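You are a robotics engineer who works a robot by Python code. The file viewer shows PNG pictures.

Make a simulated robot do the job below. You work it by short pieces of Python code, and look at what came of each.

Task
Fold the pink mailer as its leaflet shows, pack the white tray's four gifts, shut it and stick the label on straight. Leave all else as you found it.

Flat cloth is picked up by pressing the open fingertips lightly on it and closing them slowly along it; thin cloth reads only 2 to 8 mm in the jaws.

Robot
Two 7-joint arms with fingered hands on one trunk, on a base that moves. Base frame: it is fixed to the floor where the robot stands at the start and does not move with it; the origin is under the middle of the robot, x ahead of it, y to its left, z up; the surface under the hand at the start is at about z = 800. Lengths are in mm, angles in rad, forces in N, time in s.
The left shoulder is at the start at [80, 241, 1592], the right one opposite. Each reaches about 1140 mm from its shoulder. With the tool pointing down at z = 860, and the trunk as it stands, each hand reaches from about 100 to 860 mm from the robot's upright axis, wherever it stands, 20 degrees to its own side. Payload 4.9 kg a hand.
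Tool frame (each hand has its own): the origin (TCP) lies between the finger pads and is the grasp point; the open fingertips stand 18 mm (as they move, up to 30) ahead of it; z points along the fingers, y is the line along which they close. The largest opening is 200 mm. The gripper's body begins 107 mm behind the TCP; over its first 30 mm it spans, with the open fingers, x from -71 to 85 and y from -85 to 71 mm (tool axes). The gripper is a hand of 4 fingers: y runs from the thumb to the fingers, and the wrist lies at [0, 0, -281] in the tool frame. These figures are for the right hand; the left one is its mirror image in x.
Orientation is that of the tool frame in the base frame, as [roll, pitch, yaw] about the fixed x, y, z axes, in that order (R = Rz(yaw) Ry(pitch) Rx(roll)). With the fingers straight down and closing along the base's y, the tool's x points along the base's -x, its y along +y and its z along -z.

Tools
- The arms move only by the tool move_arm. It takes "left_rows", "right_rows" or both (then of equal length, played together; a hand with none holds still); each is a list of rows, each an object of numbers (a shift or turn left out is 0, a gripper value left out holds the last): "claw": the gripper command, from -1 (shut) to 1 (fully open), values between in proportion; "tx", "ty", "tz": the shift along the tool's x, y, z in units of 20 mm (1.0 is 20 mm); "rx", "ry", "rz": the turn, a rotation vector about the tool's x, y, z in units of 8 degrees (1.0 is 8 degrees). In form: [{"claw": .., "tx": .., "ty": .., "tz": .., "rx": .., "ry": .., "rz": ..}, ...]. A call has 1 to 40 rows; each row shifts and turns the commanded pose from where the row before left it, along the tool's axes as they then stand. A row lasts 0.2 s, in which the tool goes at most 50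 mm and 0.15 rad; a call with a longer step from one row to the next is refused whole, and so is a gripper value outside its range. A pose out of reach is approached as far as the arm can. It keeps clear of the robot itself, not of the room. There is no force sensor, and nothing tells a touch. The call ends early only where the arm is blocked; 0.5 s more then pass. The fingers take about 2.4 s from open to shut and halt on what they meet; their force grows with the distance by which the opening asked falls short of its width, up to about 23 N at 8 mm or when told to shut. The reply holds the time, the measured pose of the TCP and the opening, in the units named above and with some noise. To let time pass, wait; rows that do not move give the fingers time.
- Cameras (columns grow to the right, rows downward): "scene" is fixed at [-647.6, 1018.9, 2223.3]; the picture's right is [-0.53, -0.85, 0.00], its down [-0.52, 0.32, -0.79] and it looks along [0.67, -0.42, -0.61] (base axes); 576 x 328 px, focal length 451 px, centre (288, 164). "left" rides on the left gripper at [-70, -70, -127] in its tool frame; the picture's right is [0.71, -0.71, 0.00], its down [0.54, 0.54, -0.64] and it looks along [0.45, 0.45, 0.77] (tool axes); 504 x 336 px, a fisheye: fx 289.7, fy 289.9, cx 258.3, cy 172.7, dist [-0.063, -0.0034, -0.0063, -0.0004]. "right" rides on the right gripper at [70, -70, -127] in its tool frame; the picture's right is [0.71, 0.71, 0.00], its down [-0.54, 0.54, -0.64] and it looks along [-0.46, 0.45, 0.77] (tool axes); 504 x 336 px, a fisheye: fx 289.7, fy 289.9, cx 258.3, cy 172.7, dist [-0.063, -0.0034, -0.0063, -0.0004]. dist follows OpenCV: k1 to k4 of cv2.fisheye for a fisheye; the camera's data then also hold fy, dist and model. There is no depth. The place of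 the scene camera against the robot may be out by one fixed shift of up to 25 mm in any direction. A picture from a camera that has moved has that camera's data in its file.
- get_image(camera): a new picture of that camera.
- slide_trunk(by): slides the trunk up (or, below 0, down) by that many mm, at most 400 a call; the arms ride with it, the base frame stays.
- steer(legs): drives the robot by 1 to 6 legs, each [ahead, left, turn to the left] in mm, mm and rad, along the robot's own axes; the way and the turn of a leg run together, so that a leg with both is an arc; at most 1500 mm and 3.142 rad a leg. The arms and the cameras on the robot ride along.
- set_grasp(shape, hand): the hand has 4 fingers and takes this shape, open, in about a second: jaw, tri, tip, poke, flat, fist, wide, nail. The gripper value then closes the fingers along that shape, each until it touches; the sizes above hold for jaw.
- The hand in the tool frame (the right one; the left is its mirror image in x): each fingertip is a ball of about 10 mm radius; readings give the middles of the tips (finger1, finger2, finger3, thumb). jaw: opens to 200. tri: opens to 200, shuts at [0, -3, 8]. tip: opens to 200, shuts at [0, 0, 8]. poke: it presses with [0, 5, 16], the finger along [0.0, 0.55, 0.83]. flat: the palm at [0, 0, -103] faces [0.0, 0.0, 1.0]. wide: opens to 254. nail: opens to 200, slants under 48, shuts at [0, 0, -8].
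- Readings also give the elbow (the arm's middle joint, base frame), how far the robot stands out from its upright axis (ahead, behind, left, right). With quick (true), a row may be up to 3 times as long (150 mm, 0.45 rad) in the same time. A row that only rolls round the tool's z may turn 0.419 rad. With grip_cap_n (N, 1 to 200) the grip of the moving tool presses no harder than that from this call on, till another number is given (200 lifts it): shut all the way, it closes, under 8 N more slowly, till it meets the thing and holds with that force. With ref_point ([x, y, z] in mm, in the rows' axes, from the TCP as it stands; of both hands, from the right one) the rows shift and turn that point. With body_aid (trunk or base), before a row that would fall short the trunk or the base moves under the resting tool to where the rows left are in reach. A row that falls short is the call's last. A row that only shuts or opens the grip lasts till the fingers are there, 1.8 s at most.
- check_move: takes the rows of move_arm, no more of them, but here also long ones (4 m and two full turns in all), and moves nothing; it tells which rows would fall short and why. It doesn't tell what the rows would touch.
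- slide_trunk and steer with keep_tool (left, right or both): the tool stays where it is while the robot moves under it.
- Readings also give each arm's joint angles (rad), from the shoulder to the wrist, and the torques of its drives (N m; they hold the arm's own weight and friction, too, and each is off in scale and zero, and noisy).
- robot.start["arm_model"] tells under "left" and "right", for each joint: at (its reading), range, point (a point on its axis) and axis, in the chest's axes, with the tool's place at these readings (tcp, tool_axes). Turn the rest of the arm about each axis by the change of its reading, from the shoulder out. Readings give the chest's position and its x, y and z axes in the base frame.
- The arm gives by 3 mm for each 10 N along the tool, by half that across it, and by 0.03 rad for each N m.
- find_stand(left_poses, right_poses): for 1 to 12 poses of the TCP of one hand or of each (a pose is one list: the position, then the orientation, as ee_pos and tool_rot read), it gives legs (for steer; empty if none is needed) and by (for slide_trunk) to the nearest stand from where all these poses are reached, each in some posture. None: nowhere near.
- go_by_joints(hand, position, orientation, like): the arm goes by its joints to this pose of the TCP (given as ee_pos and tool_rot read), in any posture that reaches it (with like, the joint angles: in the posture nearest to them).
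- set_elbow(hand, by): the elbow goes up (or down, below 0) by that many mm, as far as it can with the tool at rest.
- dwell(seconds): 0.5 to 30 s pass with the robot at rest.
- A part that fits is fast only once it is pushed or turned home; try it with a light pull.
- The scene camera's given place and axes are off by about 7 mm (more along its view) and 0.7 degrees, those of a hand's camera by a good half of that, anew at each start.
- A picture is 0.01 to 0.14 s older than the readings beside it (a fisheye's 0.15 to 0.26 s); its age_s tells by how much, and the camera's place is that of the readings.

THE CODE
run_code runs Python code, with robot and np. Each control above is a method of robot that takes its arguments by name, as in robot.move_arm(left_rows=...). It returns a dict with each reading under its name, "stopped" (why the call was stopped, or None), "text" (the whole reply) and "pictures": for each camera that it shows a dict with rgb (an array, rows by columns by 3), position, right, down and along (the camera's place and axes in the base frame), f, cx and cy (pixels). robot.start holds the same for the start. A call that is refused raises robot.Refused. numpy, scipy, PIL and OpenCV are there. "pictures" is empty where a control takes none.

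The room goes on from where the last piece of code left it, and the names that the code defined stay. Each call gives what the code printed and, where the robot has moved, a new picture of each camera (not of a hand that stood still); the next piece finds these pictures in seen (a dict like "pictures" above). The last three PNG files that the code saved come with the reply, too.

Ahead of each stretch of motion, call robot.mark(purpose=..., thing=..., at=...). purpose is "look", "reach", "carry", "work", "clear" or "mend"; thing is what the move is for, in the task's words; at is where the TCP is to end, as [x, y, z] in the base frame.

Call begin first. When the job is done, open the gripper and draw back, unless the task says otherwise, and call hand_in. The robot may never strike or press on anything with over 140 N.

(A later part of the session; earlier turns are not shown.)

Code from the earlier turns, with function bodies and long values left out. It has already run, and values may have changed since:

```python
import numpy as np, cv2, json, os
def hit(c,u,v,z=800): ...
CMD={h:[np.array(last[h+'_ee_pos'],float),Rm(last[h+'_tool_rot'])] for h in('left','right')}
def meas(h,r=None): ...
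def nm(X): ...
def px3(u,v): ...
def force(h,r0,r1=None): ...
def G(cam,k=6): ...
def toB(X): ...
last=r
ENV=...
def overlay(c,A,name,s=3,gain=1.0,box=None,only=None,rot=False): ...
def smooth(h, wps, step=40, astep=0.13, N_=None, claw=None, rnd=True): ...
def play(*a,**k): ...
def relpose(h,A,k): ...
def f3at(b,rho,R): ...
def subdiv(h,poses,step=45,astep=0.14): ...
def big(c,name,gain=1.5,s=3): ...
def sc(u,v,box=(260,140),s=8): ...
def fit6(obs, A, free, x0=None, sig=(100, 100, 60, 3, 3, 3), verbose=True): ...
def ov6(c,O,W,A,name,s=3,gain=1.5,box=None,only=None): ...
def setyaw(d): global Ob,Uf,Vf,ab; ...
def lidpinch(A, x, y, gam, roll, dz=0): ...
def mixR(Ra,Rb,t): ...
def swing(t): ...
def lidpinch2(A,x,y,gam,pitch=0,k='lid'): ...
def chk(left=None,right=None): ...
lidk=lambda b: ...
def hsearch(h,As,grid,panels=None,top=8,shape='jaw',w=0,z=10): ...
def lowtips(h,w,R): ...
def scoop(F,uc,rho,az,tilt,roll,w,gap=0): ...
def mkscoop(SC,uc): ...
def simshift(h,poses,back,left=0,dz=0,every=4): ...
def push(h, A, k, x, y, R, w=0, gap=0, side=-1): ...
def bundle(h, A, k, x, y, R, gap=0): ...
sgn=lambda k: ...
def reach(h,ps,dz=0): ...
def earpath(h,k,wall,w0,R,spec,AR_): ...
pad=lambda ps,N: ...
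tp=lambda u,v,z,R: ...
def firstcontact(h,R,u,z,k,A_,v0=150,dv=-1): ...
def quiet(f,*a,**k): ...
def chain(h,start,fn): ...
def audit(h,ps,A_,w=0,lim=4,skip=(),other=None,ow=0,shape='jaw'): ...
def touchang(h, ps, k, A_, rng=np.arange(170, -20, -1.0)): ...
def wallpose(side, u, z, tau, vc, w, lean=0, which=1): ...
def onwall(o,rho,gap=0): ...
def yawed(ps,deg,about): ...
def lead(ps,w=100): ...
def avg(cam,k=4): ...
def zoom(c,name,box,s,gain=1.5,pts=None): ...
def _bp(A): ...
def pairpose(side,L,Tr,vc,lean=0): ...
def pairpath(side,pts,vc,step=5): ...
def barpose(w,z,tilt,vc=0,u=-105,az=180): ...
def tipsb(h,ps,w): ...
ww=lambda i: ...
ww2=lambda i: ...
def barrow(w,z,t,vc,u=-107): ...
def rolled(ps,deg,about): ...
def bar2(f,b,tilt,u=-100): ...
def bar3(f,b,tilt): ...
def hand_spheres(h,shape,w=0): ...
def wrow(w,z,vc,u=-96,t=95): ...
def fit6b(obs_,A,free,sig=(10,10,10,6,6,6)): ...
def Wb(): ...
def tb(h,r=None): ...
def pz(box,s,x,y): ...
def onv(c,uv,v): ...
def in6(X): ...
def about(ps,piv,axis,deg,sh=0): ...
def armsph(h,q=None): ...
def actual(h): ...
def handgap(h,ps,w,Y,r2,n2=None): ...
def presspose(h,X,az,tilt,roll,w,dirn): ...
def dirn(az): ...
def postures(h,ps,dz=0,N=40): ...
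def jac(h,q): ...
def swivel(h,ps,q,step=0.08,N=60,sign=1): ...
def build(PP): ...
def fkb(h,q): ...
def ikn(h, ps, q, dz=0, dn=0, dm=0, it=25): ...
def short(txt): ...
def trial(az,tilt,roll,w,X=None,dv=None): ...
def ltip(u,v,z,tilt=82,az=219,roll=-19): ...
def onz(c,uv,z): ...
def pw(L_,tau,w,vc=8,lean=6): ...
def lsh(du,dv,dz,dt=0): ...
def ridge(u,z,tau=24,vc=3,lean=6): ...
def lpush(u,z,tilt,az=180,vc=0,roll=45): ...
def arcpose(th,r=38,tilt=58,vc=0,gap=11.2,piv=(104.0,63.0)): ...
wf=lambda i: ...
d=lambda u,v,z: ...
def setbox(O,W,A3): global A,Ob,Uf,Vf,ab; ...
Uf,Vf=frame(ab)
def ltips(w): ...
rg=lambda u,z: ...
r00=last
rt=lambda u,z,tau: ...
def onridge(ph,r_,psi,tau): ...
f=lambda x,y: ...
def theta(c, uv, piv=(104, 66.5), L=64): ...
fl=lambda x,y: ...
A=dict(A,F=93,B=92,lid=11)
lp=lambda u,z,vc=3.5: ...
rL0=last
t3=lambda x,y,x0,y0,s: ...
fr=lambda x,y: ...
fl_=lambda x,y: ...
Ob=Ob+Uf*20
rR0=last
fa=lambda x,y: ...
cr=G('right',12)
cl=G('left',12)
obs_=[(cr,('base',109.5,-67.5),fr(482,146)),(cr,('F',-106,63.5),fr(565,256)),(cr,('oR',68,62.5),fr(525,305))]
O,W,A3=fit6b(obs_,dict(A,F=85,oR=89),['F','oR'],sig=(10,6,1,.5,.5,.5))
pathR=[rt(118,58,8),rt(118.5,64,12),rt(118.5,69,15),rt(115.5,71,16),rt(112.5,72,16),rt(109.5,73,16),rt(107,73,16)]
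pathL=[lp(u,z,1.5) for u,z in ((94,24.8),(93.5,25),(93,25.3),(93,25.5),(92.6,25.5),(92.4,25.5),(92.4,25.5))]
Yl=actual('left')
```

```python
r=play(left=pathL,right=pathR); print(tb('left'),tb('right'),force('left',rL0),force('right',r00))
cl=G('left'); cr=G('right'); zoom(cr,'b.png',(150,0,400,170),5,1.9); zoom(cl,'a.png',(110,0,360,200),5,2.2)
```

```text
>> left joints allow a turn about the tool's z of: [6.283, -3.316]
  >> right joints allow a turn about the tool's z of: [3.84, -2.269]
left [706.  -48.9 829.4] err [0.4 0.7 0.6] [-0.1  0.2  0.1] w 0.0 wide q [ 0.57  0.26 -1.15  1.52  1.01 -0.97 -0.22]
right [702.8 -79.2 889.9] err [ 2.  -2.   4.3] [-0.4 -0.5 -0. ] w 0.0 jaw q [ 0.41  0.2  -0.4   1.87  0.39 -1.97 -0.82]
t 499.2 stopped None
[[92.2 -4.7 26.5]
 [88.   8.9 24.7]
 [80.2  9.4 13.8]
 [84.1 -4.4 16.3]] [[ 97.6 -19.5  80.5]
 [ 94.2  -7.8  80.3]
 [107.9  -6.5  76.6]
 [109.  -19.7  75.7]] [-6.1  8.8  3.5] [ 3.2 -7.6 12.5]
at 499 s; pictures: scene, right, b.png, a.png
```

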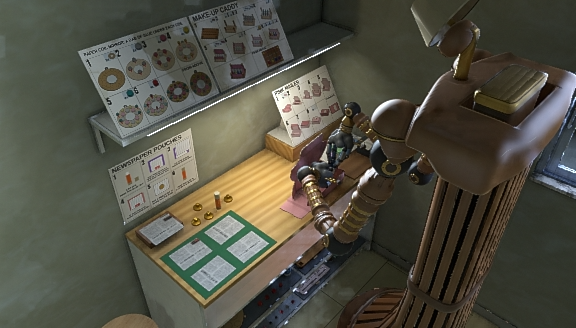

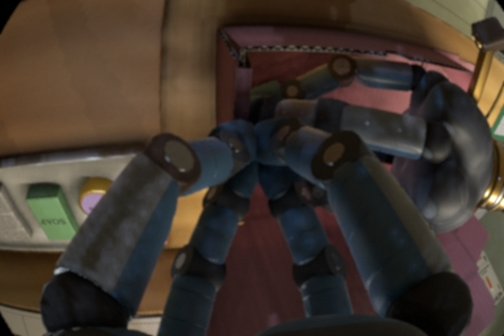

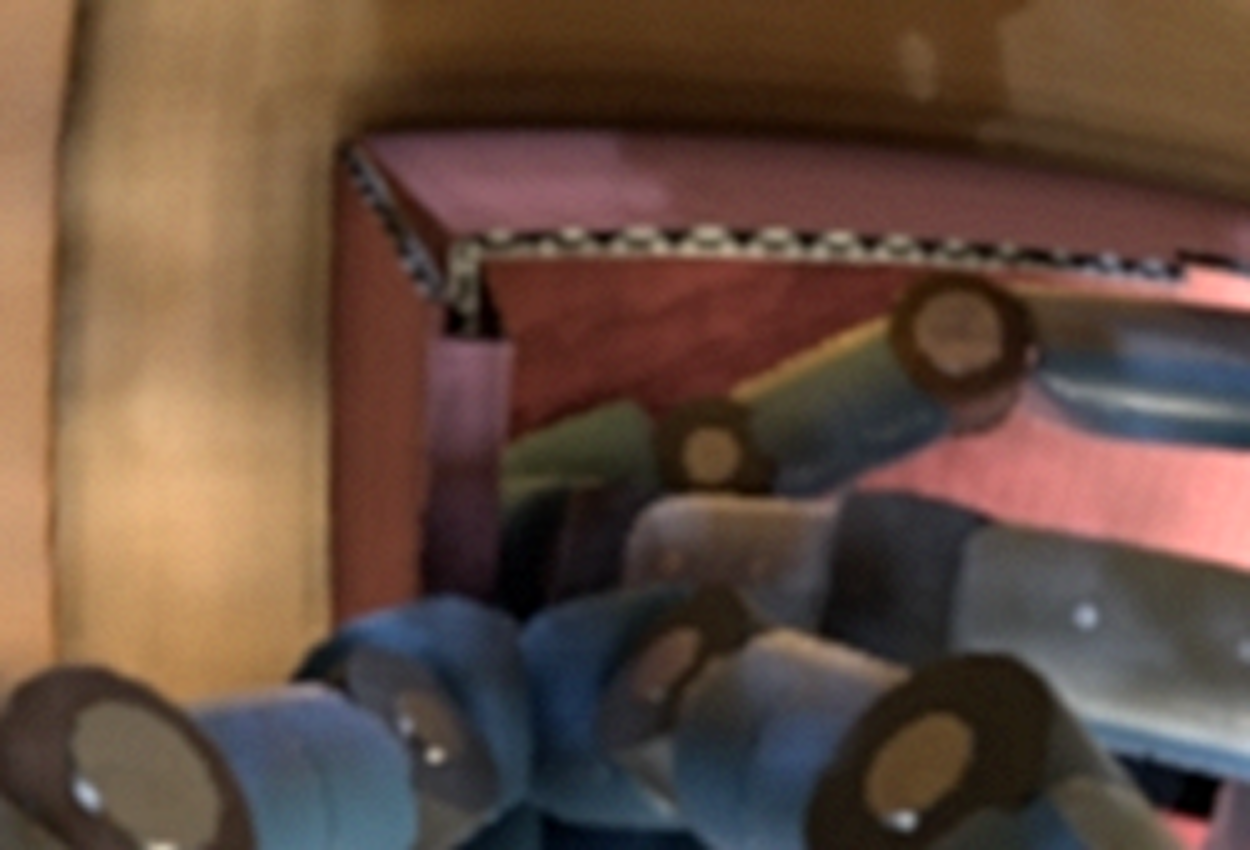

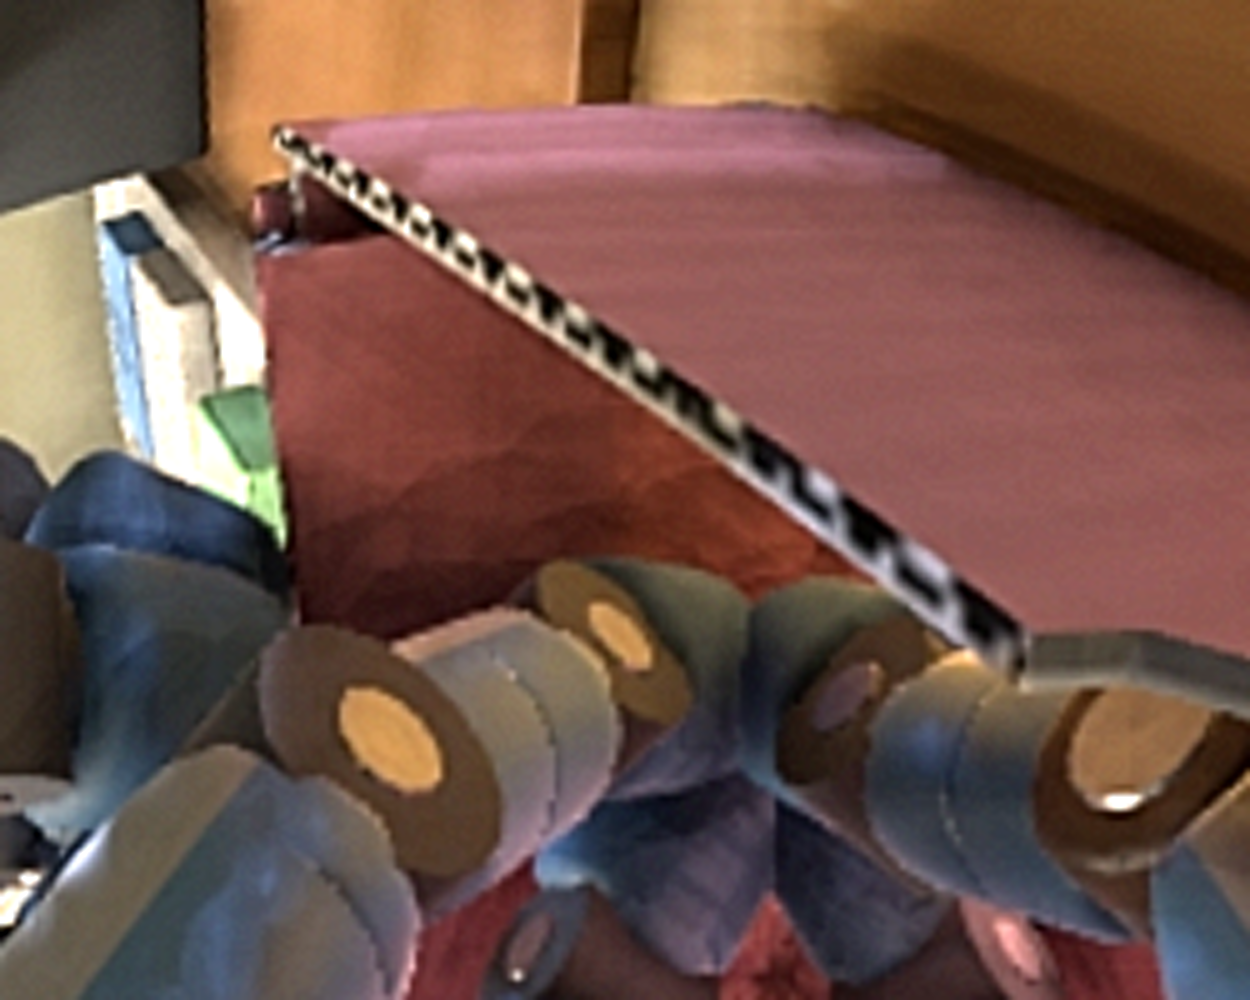

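```python
pathR=[rt(105,74.5,15),rt(103.5,75,14),rt(103.5,74,13),rt(104,70,12),rt(104.5,65,11),rt(105,60,10),rt(105.3,56,9),rt(105.5,52,9),rt(105.5,49,9)]
pathL=[lp(u,z,1.5) for u,z in ((92.4,25.5),(92.4,25.5),(92.4,25.5),(92.4,25.2),(92.4,24.8),(92.4,24.4),(92.4,24),(92.4,23.6),(92.4,23.4))]
print(short(chk(left=pathL,right=pathR)))
r=play(left=pathL,right=pathR); print(tb('left'),tb('right'),force('left',rL0),force('right',r00))
cl=G('left'); cr=G('right'); zoom(cr,'b.png',(150,0,400,170),5,1.9); zoom(cl,'a.png',(110,0,360,200),5,2.2)
print(r['text'][-400:])
```

```text
every row is in reach
  >> left joints allow a turn about the tool's z of: [6.283, -3.316]
  >> right joints allow a turn about the tool's z of: [3.84, -2.269]
left [704.7 -52.3 825.3] err [-0.9 -2.7 -1.4] [ 0.2 -1.  -0.3] w 0.0 wide q [ 0.57  0.25 -1.15  1.51  1.01 -0.95 -0.25]
right [701.5 -77.3 869.9] err [ 1.8 -2.6  8.9] [ 0.1 -0.2 -0.1] w 0.0 jaw q [ 0.39  0.18 -0.44  1.86  0.26 -1.92 -0.81]
t 501.2 stopped None
[[93.1 -8.  22.4]
 [91.4  5.6 22.2]
 [84.3  7.5 10.3]
 [86.6 -6.8 12.1]] [[ 96.2 -19.6  59. ]
 [ 93.   -6.5  58.9]
 [106.4  -5.5  57.5]
 [107.9 -20.1  56.2]] [-5.   5.8 -4.9] [ 5.1 -4.9 22.9]
-255.0, 1001.6]
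left joints allow a turn about the tool's z of: [6.283, -3.316]
right joints allow a turn about the tool's z of: [3.84, -2.269]
trunk travel left (down, up): [-454.0, 386.0]
robot x, y, heading: [66.0, -44.8, 0.253]
stands out: [669.0, 300.0, 360.0, 343.0]
chest position: [70.8, -44.4, 1435.2]
chest axes: [[0.9682, 0.2503, -0.0023], [-0.2503, 0.9682, 0.0002], [0.0023, 0.0004, 1.0]]
at 501 s; pictures: scene, right, left, b.png, a.png
```

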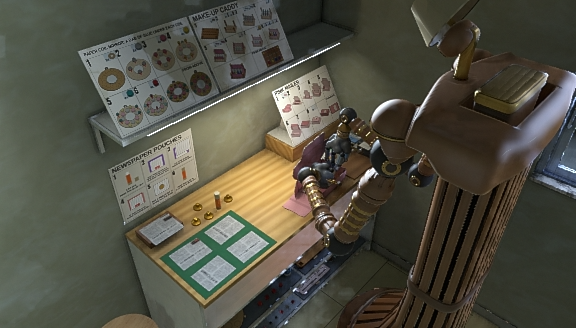

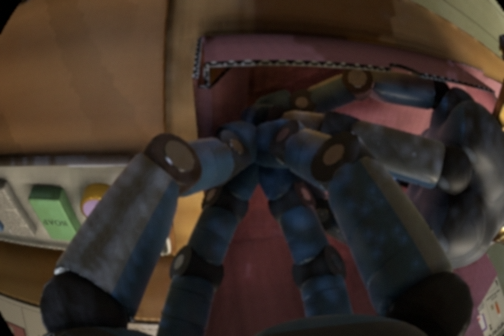

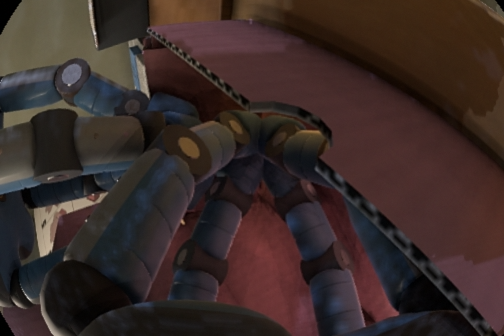

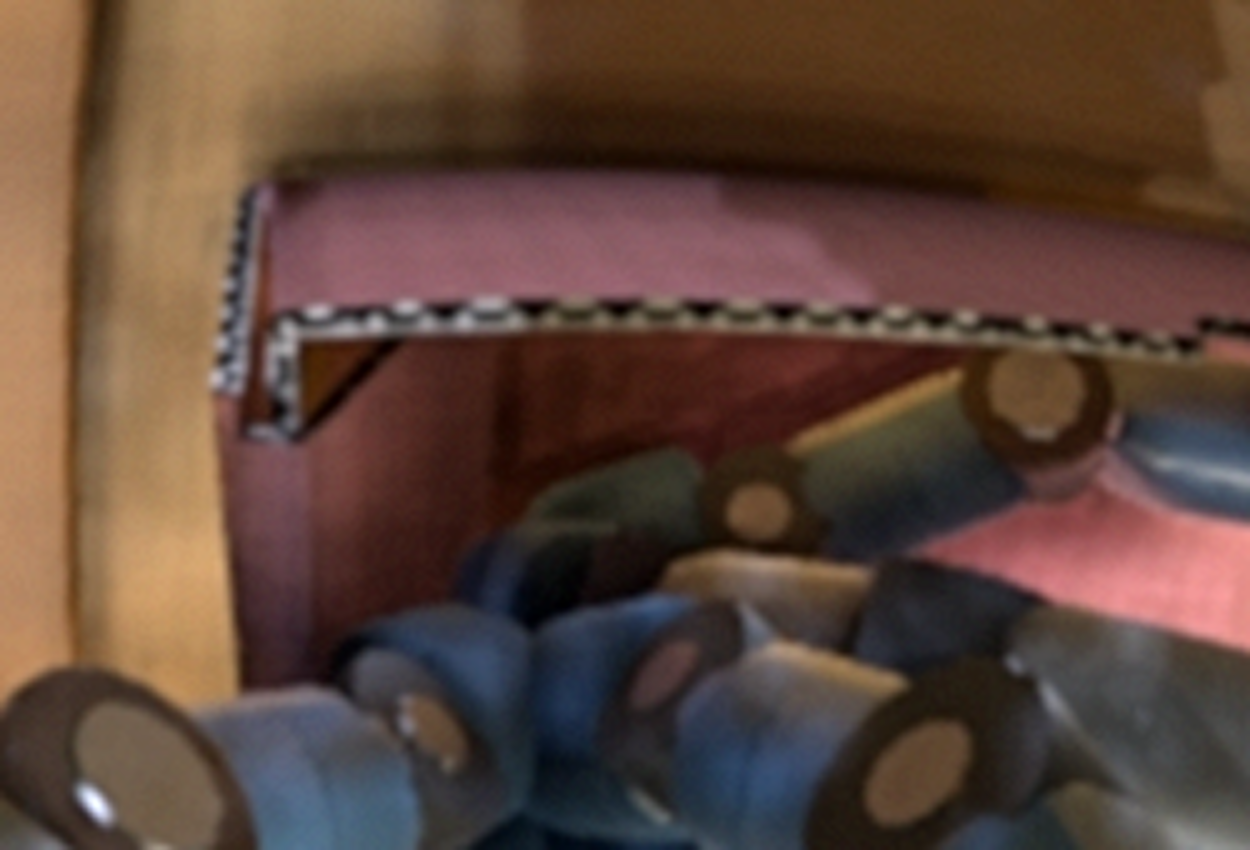

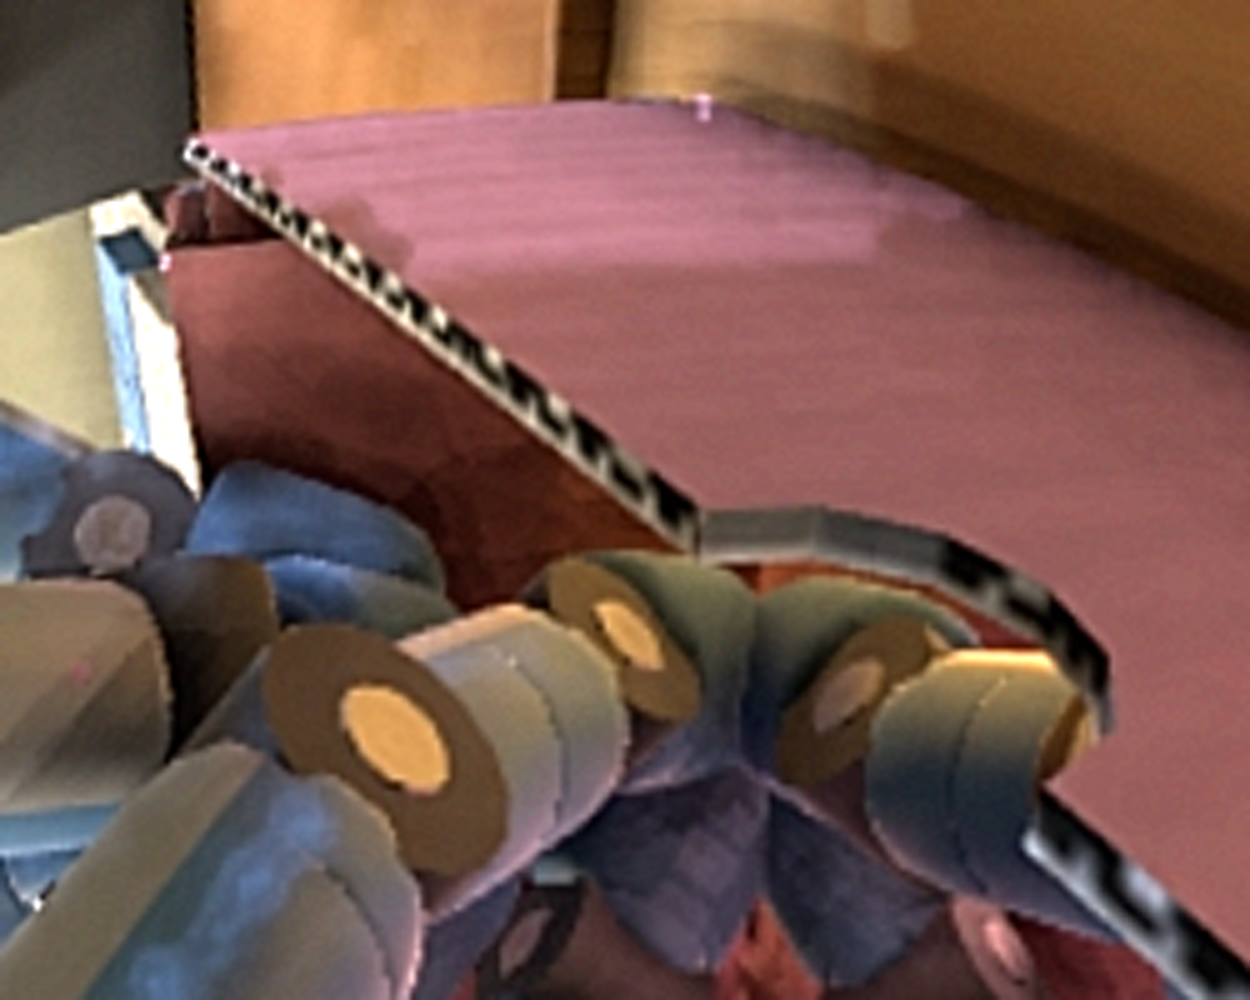

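```python
pathR=[rt(106,62,10),rt(108,78,14),rt(116,90,20)]
robot.mark(purpose='mend',thing='pink mailer: lift the right hand off the left fingers',at=[float(x) for x in pathR[-1][0]])
r=play(right=pathR); print(tb('left'),tb('right'),force('left',rL0),force('right',r00))
cl=G('left'); cr=G('right'); zoom(cr,'b.png',(0,0,504,336),3,1.9); zoom(cl,'a.png',(0,0,504,336),3,2.0)
```

```text
>> right joints allow a turn about the tool's z of: [3.84, -2.269]
left [706.6 -52.  826.1] err [ 1.  -2.4 -0.6] [0.2 0.2 0. ] w 0.0 wide q [ 0.56  0.26 -1.15  1.51  1.   -0.96 -0.22]
right [703.9 -86.7 901.4] err [-0.8 -0.7 -1.5] [-0.1  0.3 -0. ] w 0.0 jaw q [ 0.46  0.22 -0.41  1.86  0.5  -2.   -0.82]
t 502.3 stopped None
[[95.1 -4.8 23.9]
 [91.9  7.6 22.8]
 [84.3  7.9 10.4]
 [84.9 -4.1 14.1]] [[104.1 -21.7  93.1]
 [101.   -8.5  92.4]
 [112.8  -7.7  88.6]
 [115.4 -21.9  87. ]] [ 3.7 -0.9 -0.6] [-0.5  0.6 -0.3]
at 502 s; pictures: scene, right, b.png, a.png
```

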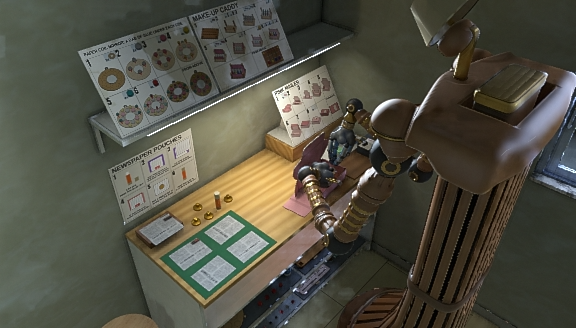

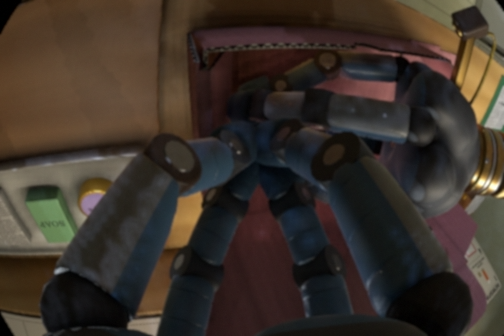

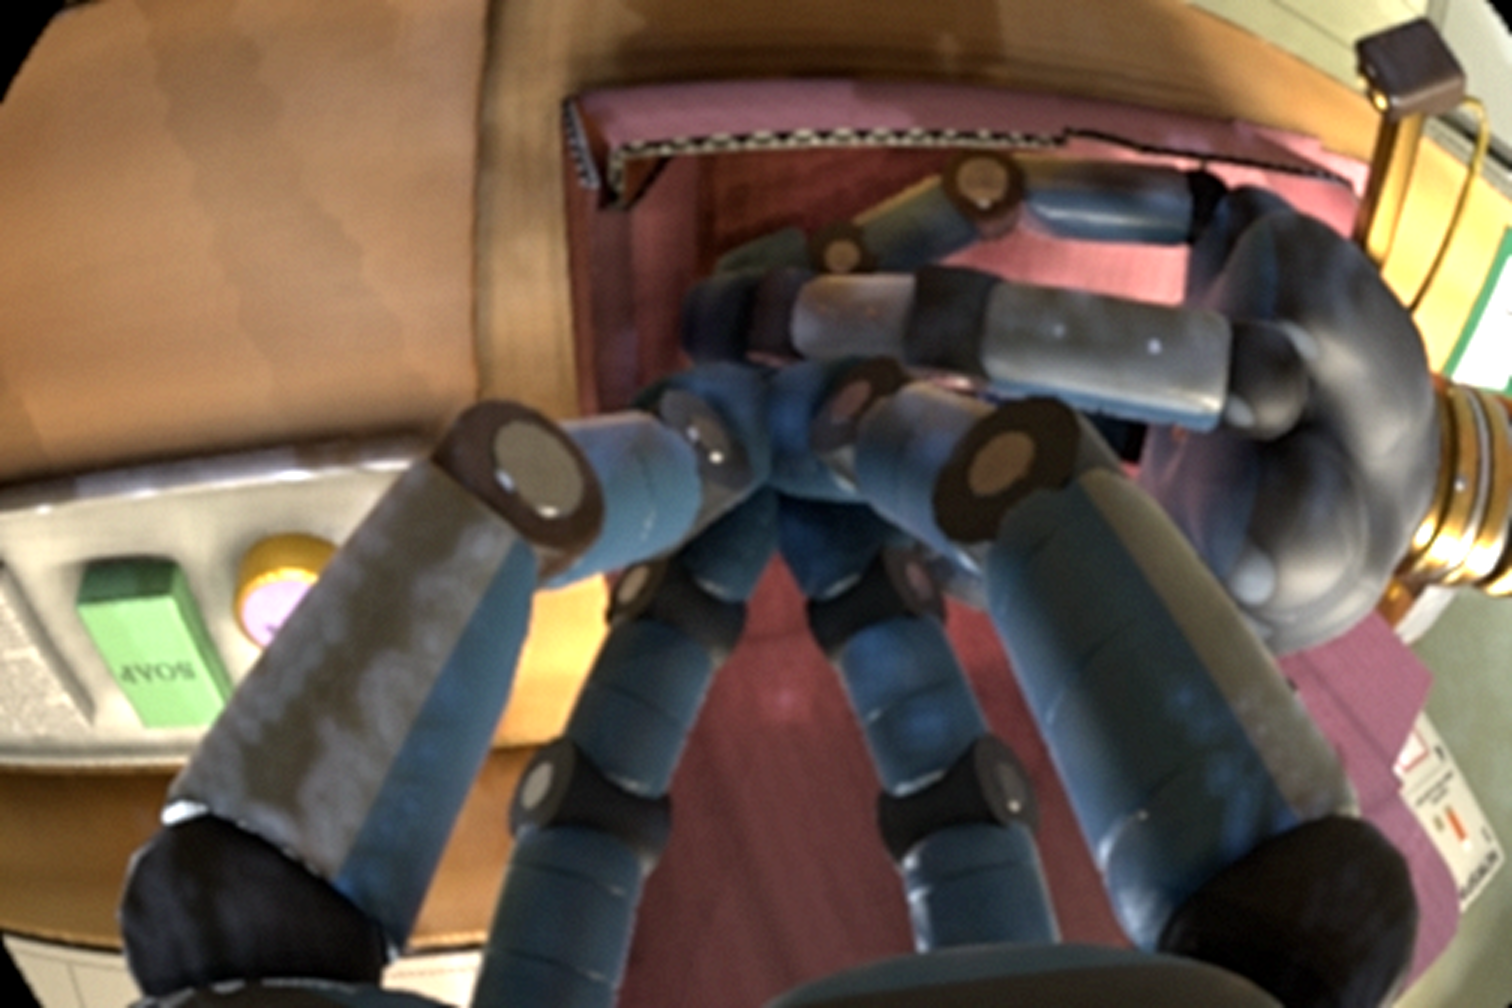

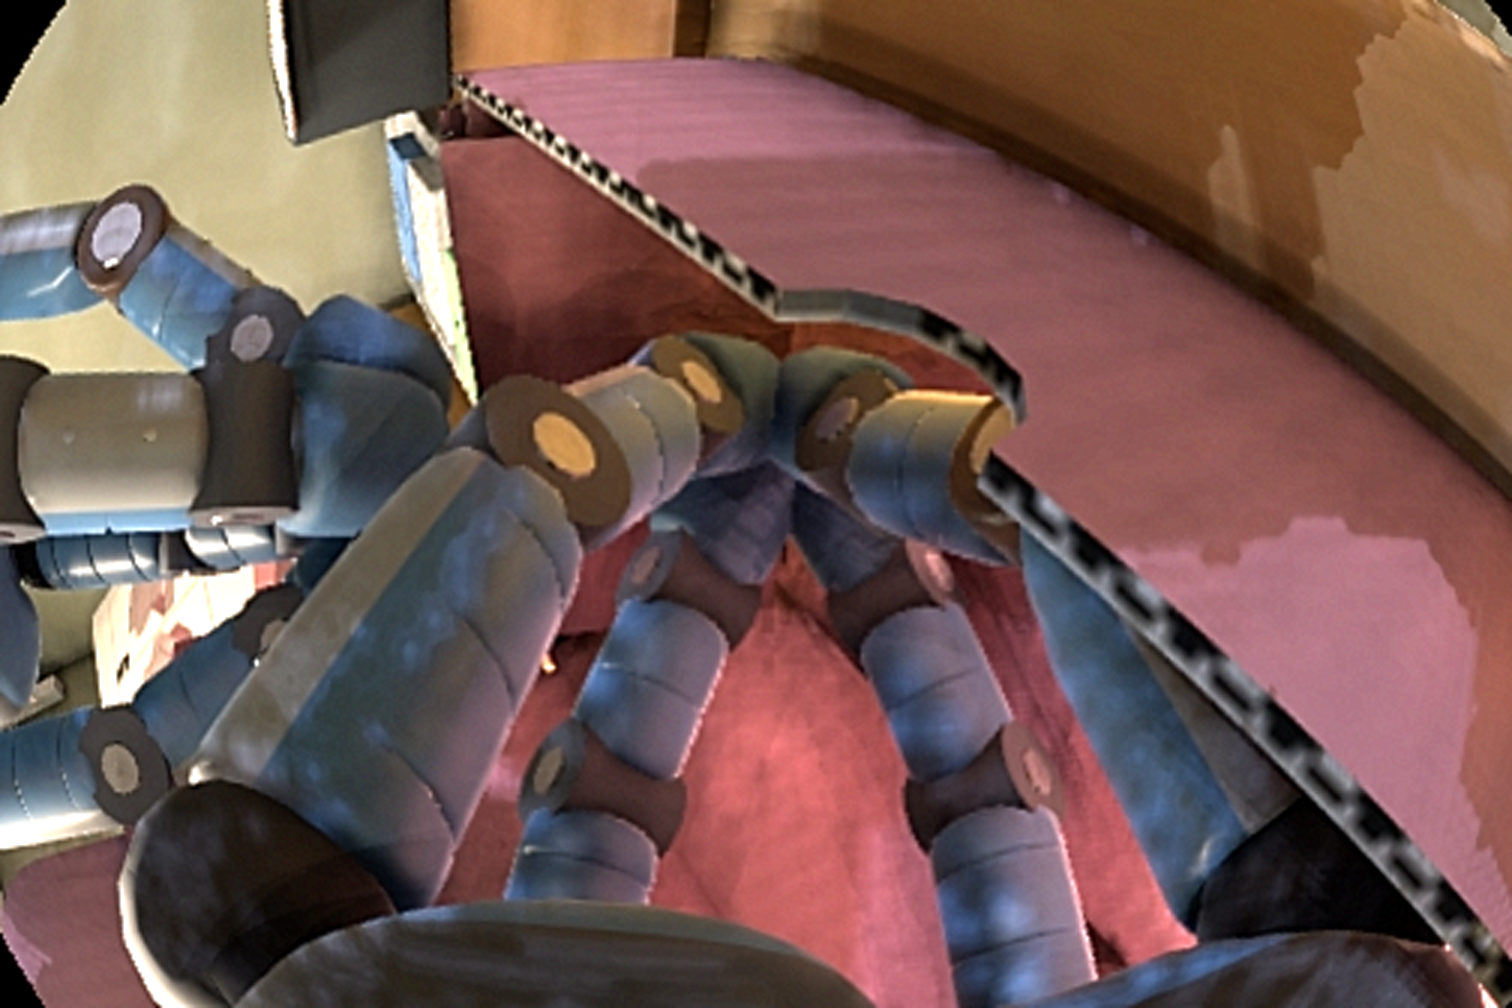

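```python
obs_=[(cr,('base',109.5,-67.5),(570,100)),(cr,('F',-106,63.5),(616,152)),(cr,('oR',68,62.5),(590,185)),(cr,('F',-15,63.5),(1066,138)),
(cl,('F',-15,63.5),(778,305)),(cl,('F',15,63.5),(985,475)),(cl,('F',-106,63.5),(462,82))]
Ob=Ob+Uf*22
O,W,A3=fit6b(obs_,dict(A,oR=88,sR=65,iR=90,F=84,B=84),['F','oR'],sig=(10,6,1,.5,.5,3))
ov6(cr,O,W,A3,'b.png',s=3,gain=1.8,only=['F','base','oR','iR','sR','eFR','B','dR'])
print(onz(cr,px3(478,150),15).round(),nm(hit(cr,px3(478,150),818)) if False else '')
print(ENV)
```

```text
d [-3.3  2.9 -0.7  0.3  0.9 -0.3] {'F': 83.5, 'oR': 86.5} rms 1.69 [-0.5, -0.2, 2.4, -0.6, 0.0, 0.3, -3.0, -1.7, -3.0, -1.2, 2.0, 2.3, -1.1, 1.1]
[129. -62.  15.] 
{'block': ([888, -650, 800], [1085, -208, 903]), 'shelf': ([850, -720, 1350], [1090, 640, 1390]), 'wall': ([1075, -800, 0], [1200, 900, 2000]), 'table': ([544, -720, 700], [1085, 660, 800]), 'weight': ([893, 180, 800], [943, 230, 840]), 'glue': ([900, 248, 800], [930, 278, 905]), 'leaf1': ([915, -650, 900], [1085, -222, 1000]), 'leaf2': ([960, -650, 1000], [1085, -222, 1170]), 'tray': ([770, -660, 800], [885, -318, 845])}
at 502 s; pictures: b.png
```

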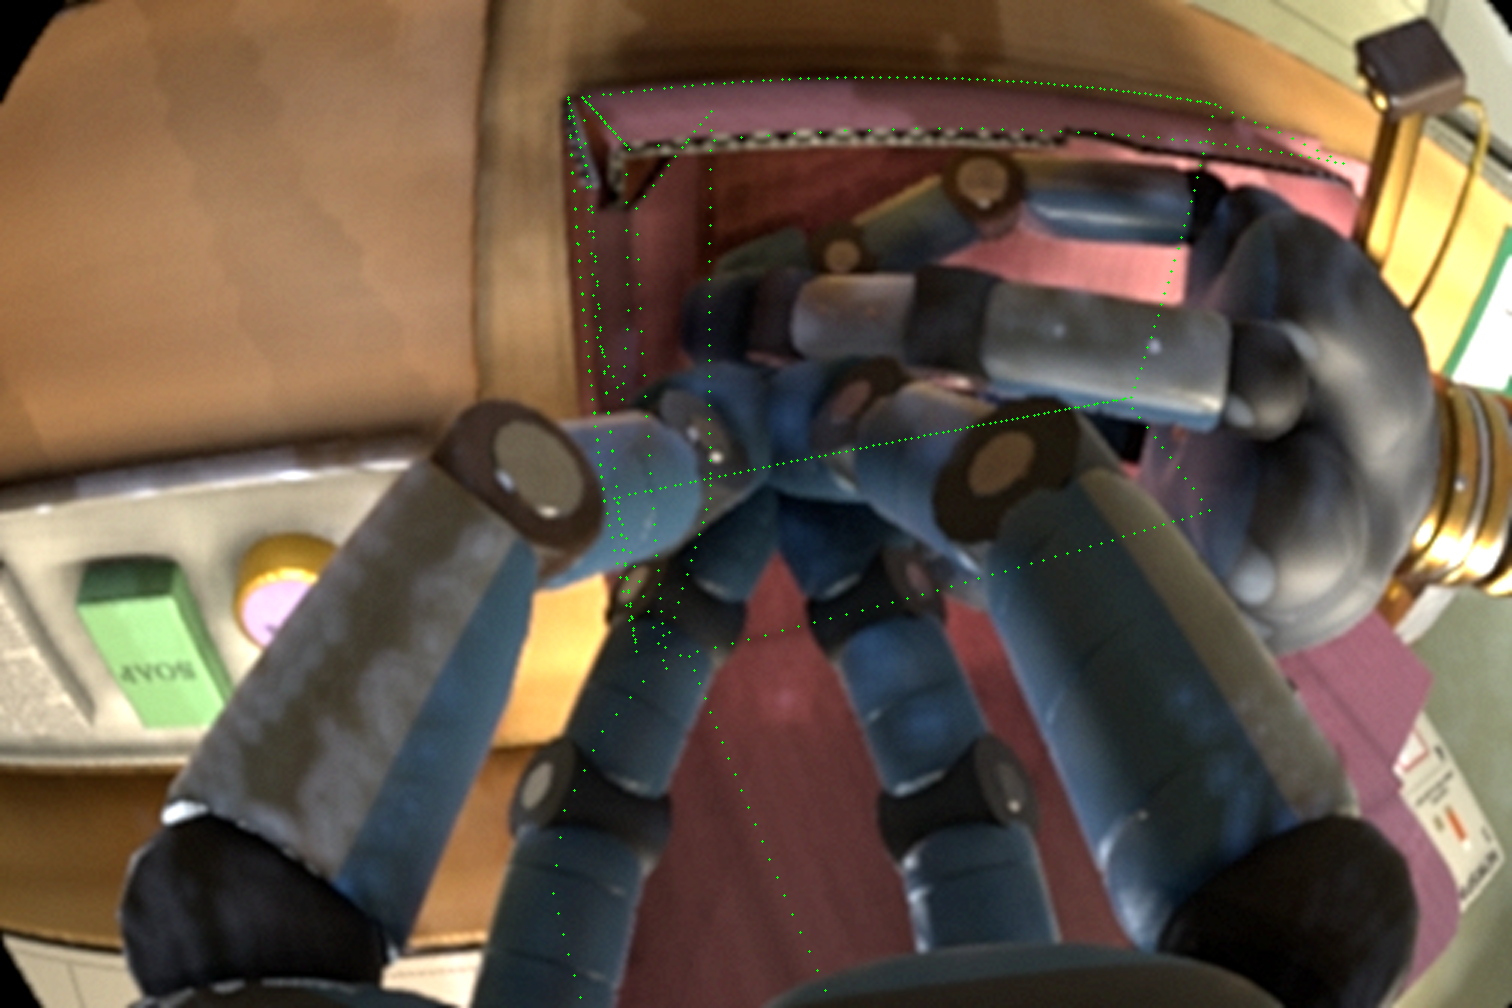

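```python
setbox(O,W,dict(A3,sR=66,iR=90)); print(tb('left'),tb('right'),toB(CMD['left'][0]))
pathR=smooth('right',[rt(112,91,27),rt(127,80,33)],step=14,astep=0.08)+[rt(124.5,73,33),rt(122.3,69.5,33),rt(120.5,66.5,33),rt(119,64.5,33)]
pl=tuple(CMD['left'])
pathL=[pl]*len(pathR)+[lp(u,z,2.5) for u,z in ((77,28),(81,31),(84,33),(87,34),(89.5,34),(92,34),(94,34))]
print(short(chk(left=pathL,right=pathR+[pathR[-1]]*7)))
robot.mark(purpose='work',thing='pink mailer: press the right inner wall out against the ears',at=[float(x) for x in pathL[-1][0]])
r=play(left=pathL,right=pathR); print(tb('left'),tb('right'),force('left',rL0),force('right',rR0))
cl=G('left'); cr=G('right'); overlay(cr,A,'b.png',s=5,gain=1.9,box=(150,0,400,170),only=['F','oR','sR']); zoom(cl,'a.png',(110,0,360,200),5,2.2)
```

```text
box [ 660.8 -170.4  803. ] 24.1
[[76.4 -7.2 23.9]
 [73.2  5.1 22.8]
 [65.5  5.4 10.4]
 [66.2 -6.6 14.1]] [[ 85.5 -24.1  93.1]
 [ 82.3 -10.8  92.4]
 [ 94.1 -10.   88.6]
 [ 96.9 -24.1  87. ]] [60.6353203  -1.69955518 23.68894104]
every row is in reach
  >> left joints allow a turn about the tool's z of: [6.283, -3.316]
  >> right joints allow a turn about the tool's z of: [4.014, -2.094]
left [715.7 -64.7 836.8] err [-1.4  2.  -0.5] [ 0.3  0.1 -0.2] w 0.0 wide q [ 0.51  0.31 -1.16  1.49  1.02 -0.93 -0.17]
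right [ 717.5 -109.9  883.2] err [ 0.9 -3.   5.2] [ 0.1 -0.2 -0.1] w 0.0 jaw q [ 0.52  0.26 -0.32  1.68  0.71 -1.96 -0.94]
t 505.5 stopped None
[[90.9 -4.8 34.1]
 [88.5  8.1 33.5]
 [80.9  8.5 21.1]
 [83.5 -4.3 24.1]] [[110.2 -21.2  76.6]
 [106.8  -8.6  77. ]
 [118.5  -6.9  72. ]
 [121.3 -18.9  70.3]] [-11.6  11.6   0.1] [ 1.6 -8.9 16.1]
at 505 s; pictures: scene, right, left, b.png, a.png
```

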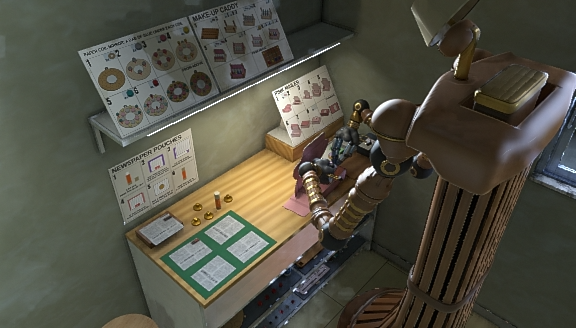

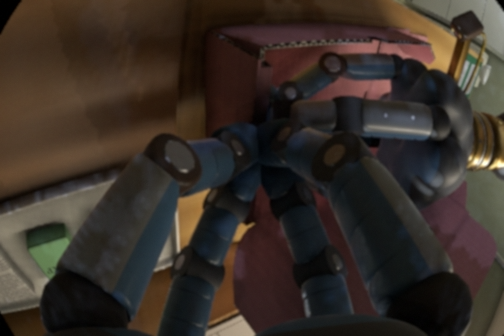

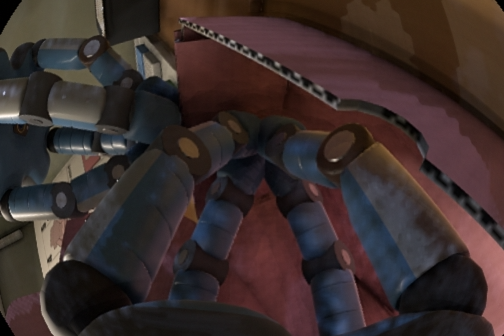

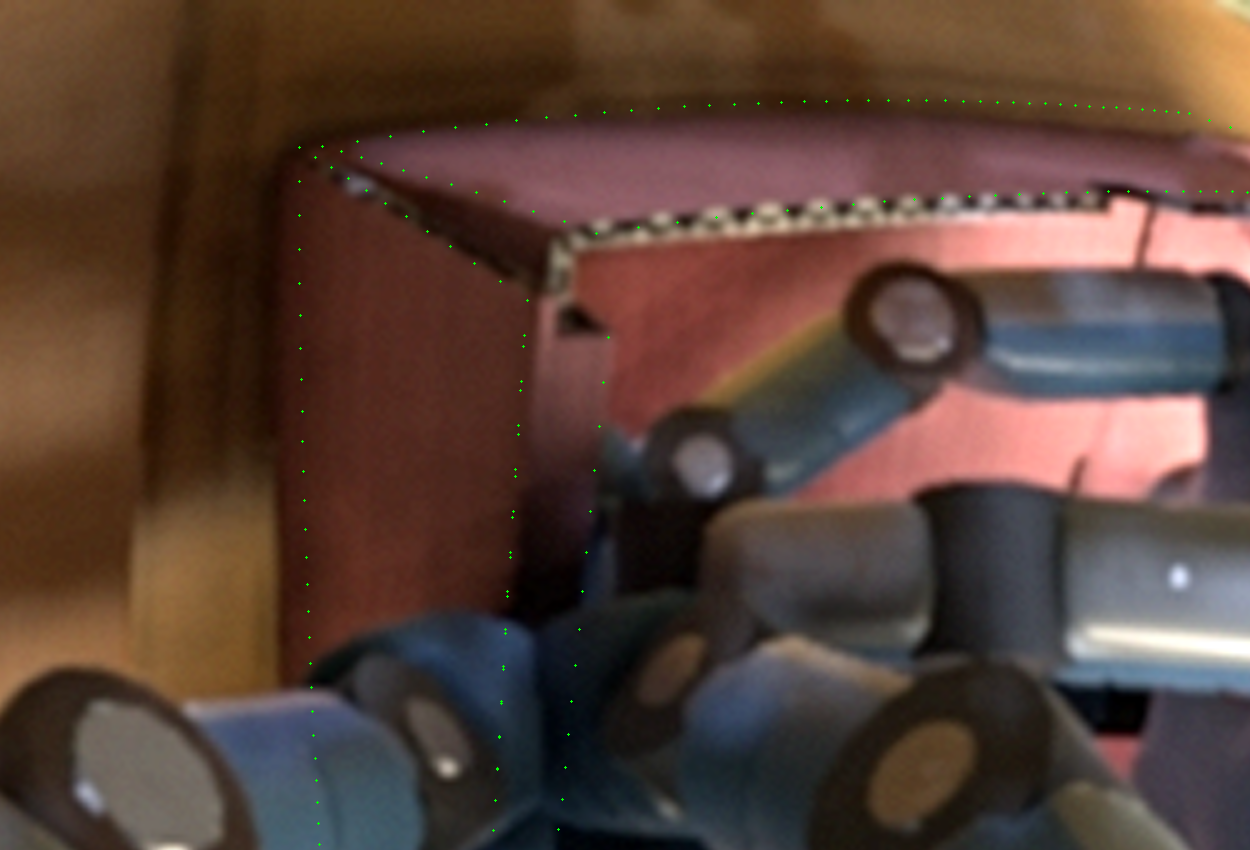

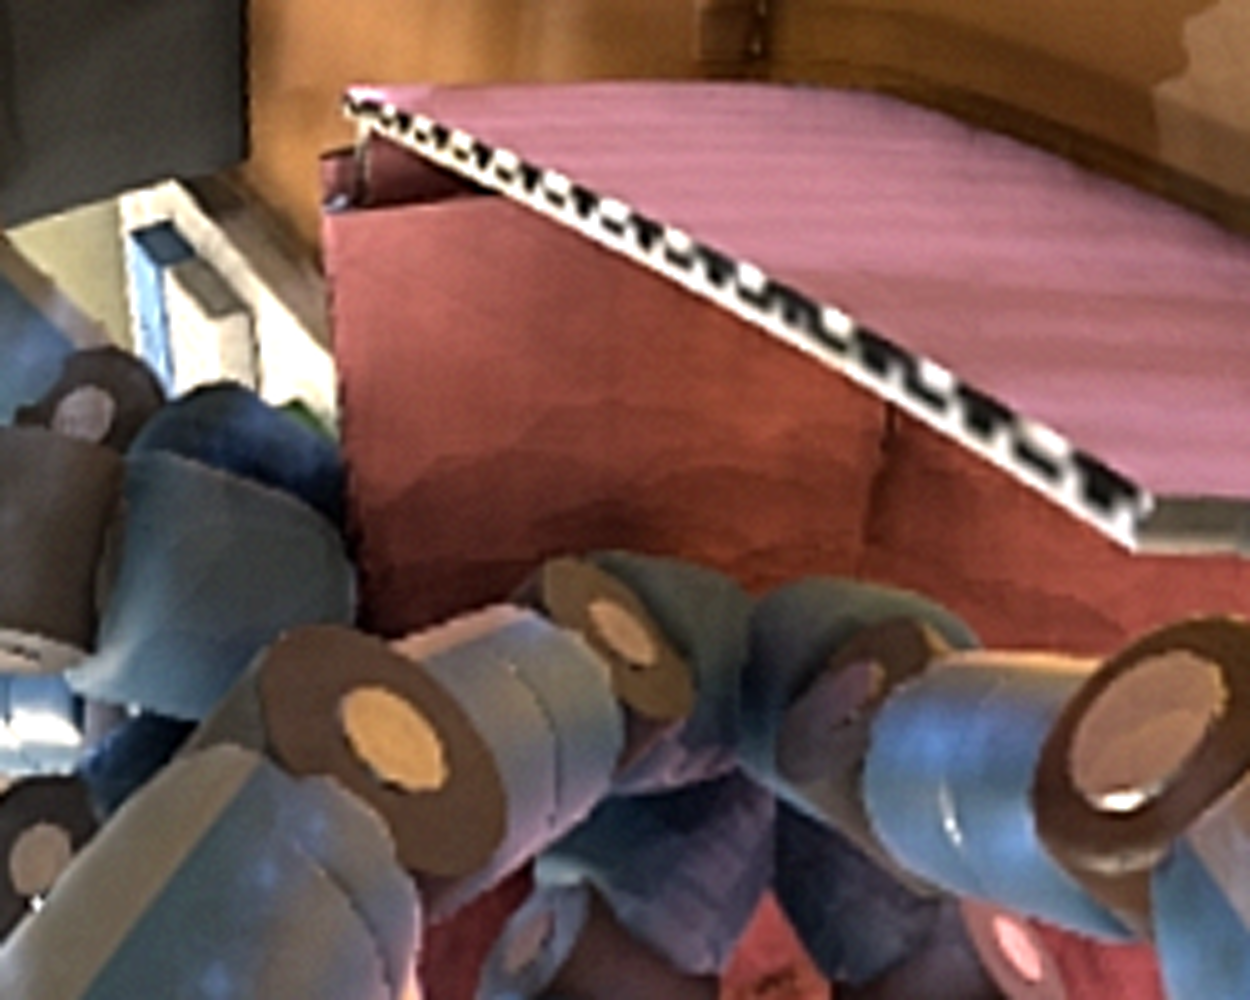

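```python
cl=G('left',24)
zoom(cl,'a.png',(265,65,310,125),18,3.2)
for xy in [(893,405),(888,435),(880,460),(868,540)]: print(onz(cl,fa(*xy),0).round(1),onz(cl,fa(*xy),2.4).round(1))
print('base corner',onz(cl,fa(885,88),-2).round(1),'F top',onv(cl,fa(350,100),-74.5).round(1),'ridge',onv(cl,fa(327,213),-64).round(1),'edge',onv(cl,fa(495,195),-64).round(1),'outer top',onv(cl,fa(322,158),-68).round(1))
```

```text
[ 95.7 -34.3   0. ] [ 93.  -35.9   2.4]
[ 96.1 -30.1   0. ] [ 93.4 -31.8   2.4]
[ 97.2 -26.3   0. ] [ 94.4 -28.    2.4]
[ 98.2 -14.5   0. ] [ 95.4 -16.6   2.4]
base corner [103.4 -71.9  -2. ] F top [121.2 -74.5  53.9] ridge [114.9 -64.   59.3] edge [108.1 -64.   43.7] outer top [123.6 -68.   56.6]
at 505 s; pictures: a.png
```

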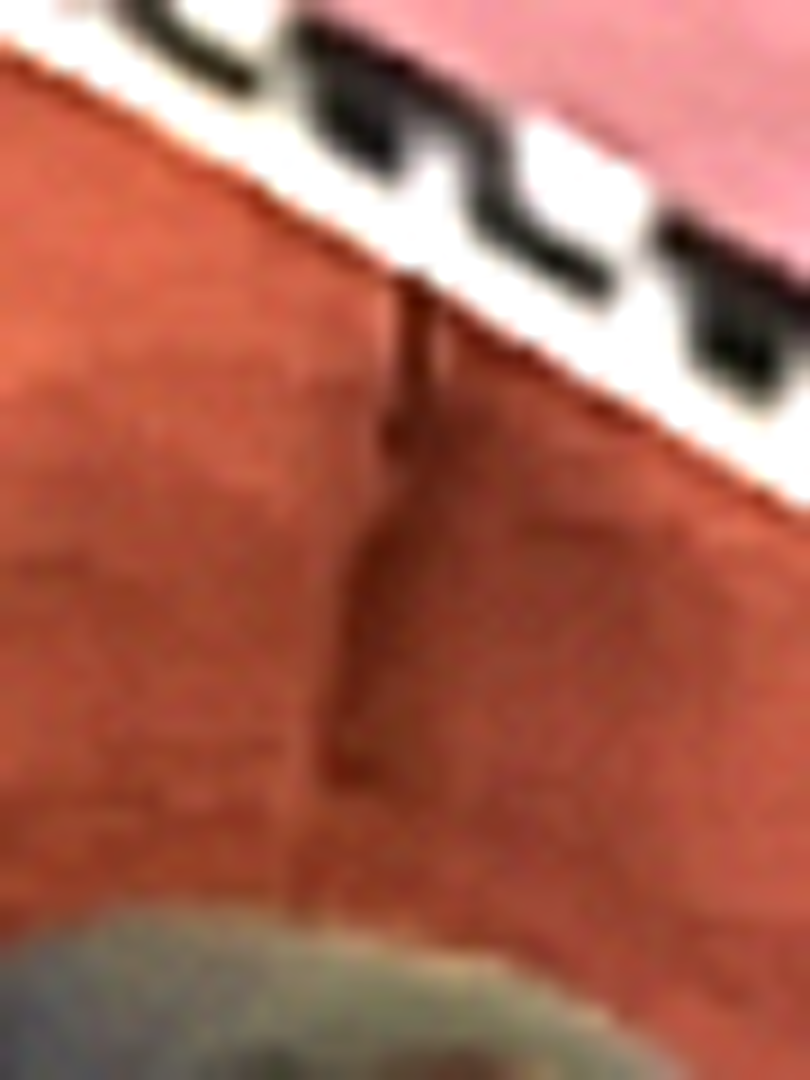

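```python
zoom(cl,'a.png',(240,2,320,42),16,2.2)
zoom(cl,'b.png',(235,150,300,230),12,3.5)
# calibration check of the left camera with its own fingertips
p,R=meas('left'); zoom(cl,'c.png',(190,90,330,210),7,3.0,pts=[p+R@np.array(t) for t in last['left_fingertips']])
```

```text
at 505 s; pictures: a.png, b.png, c.png
```

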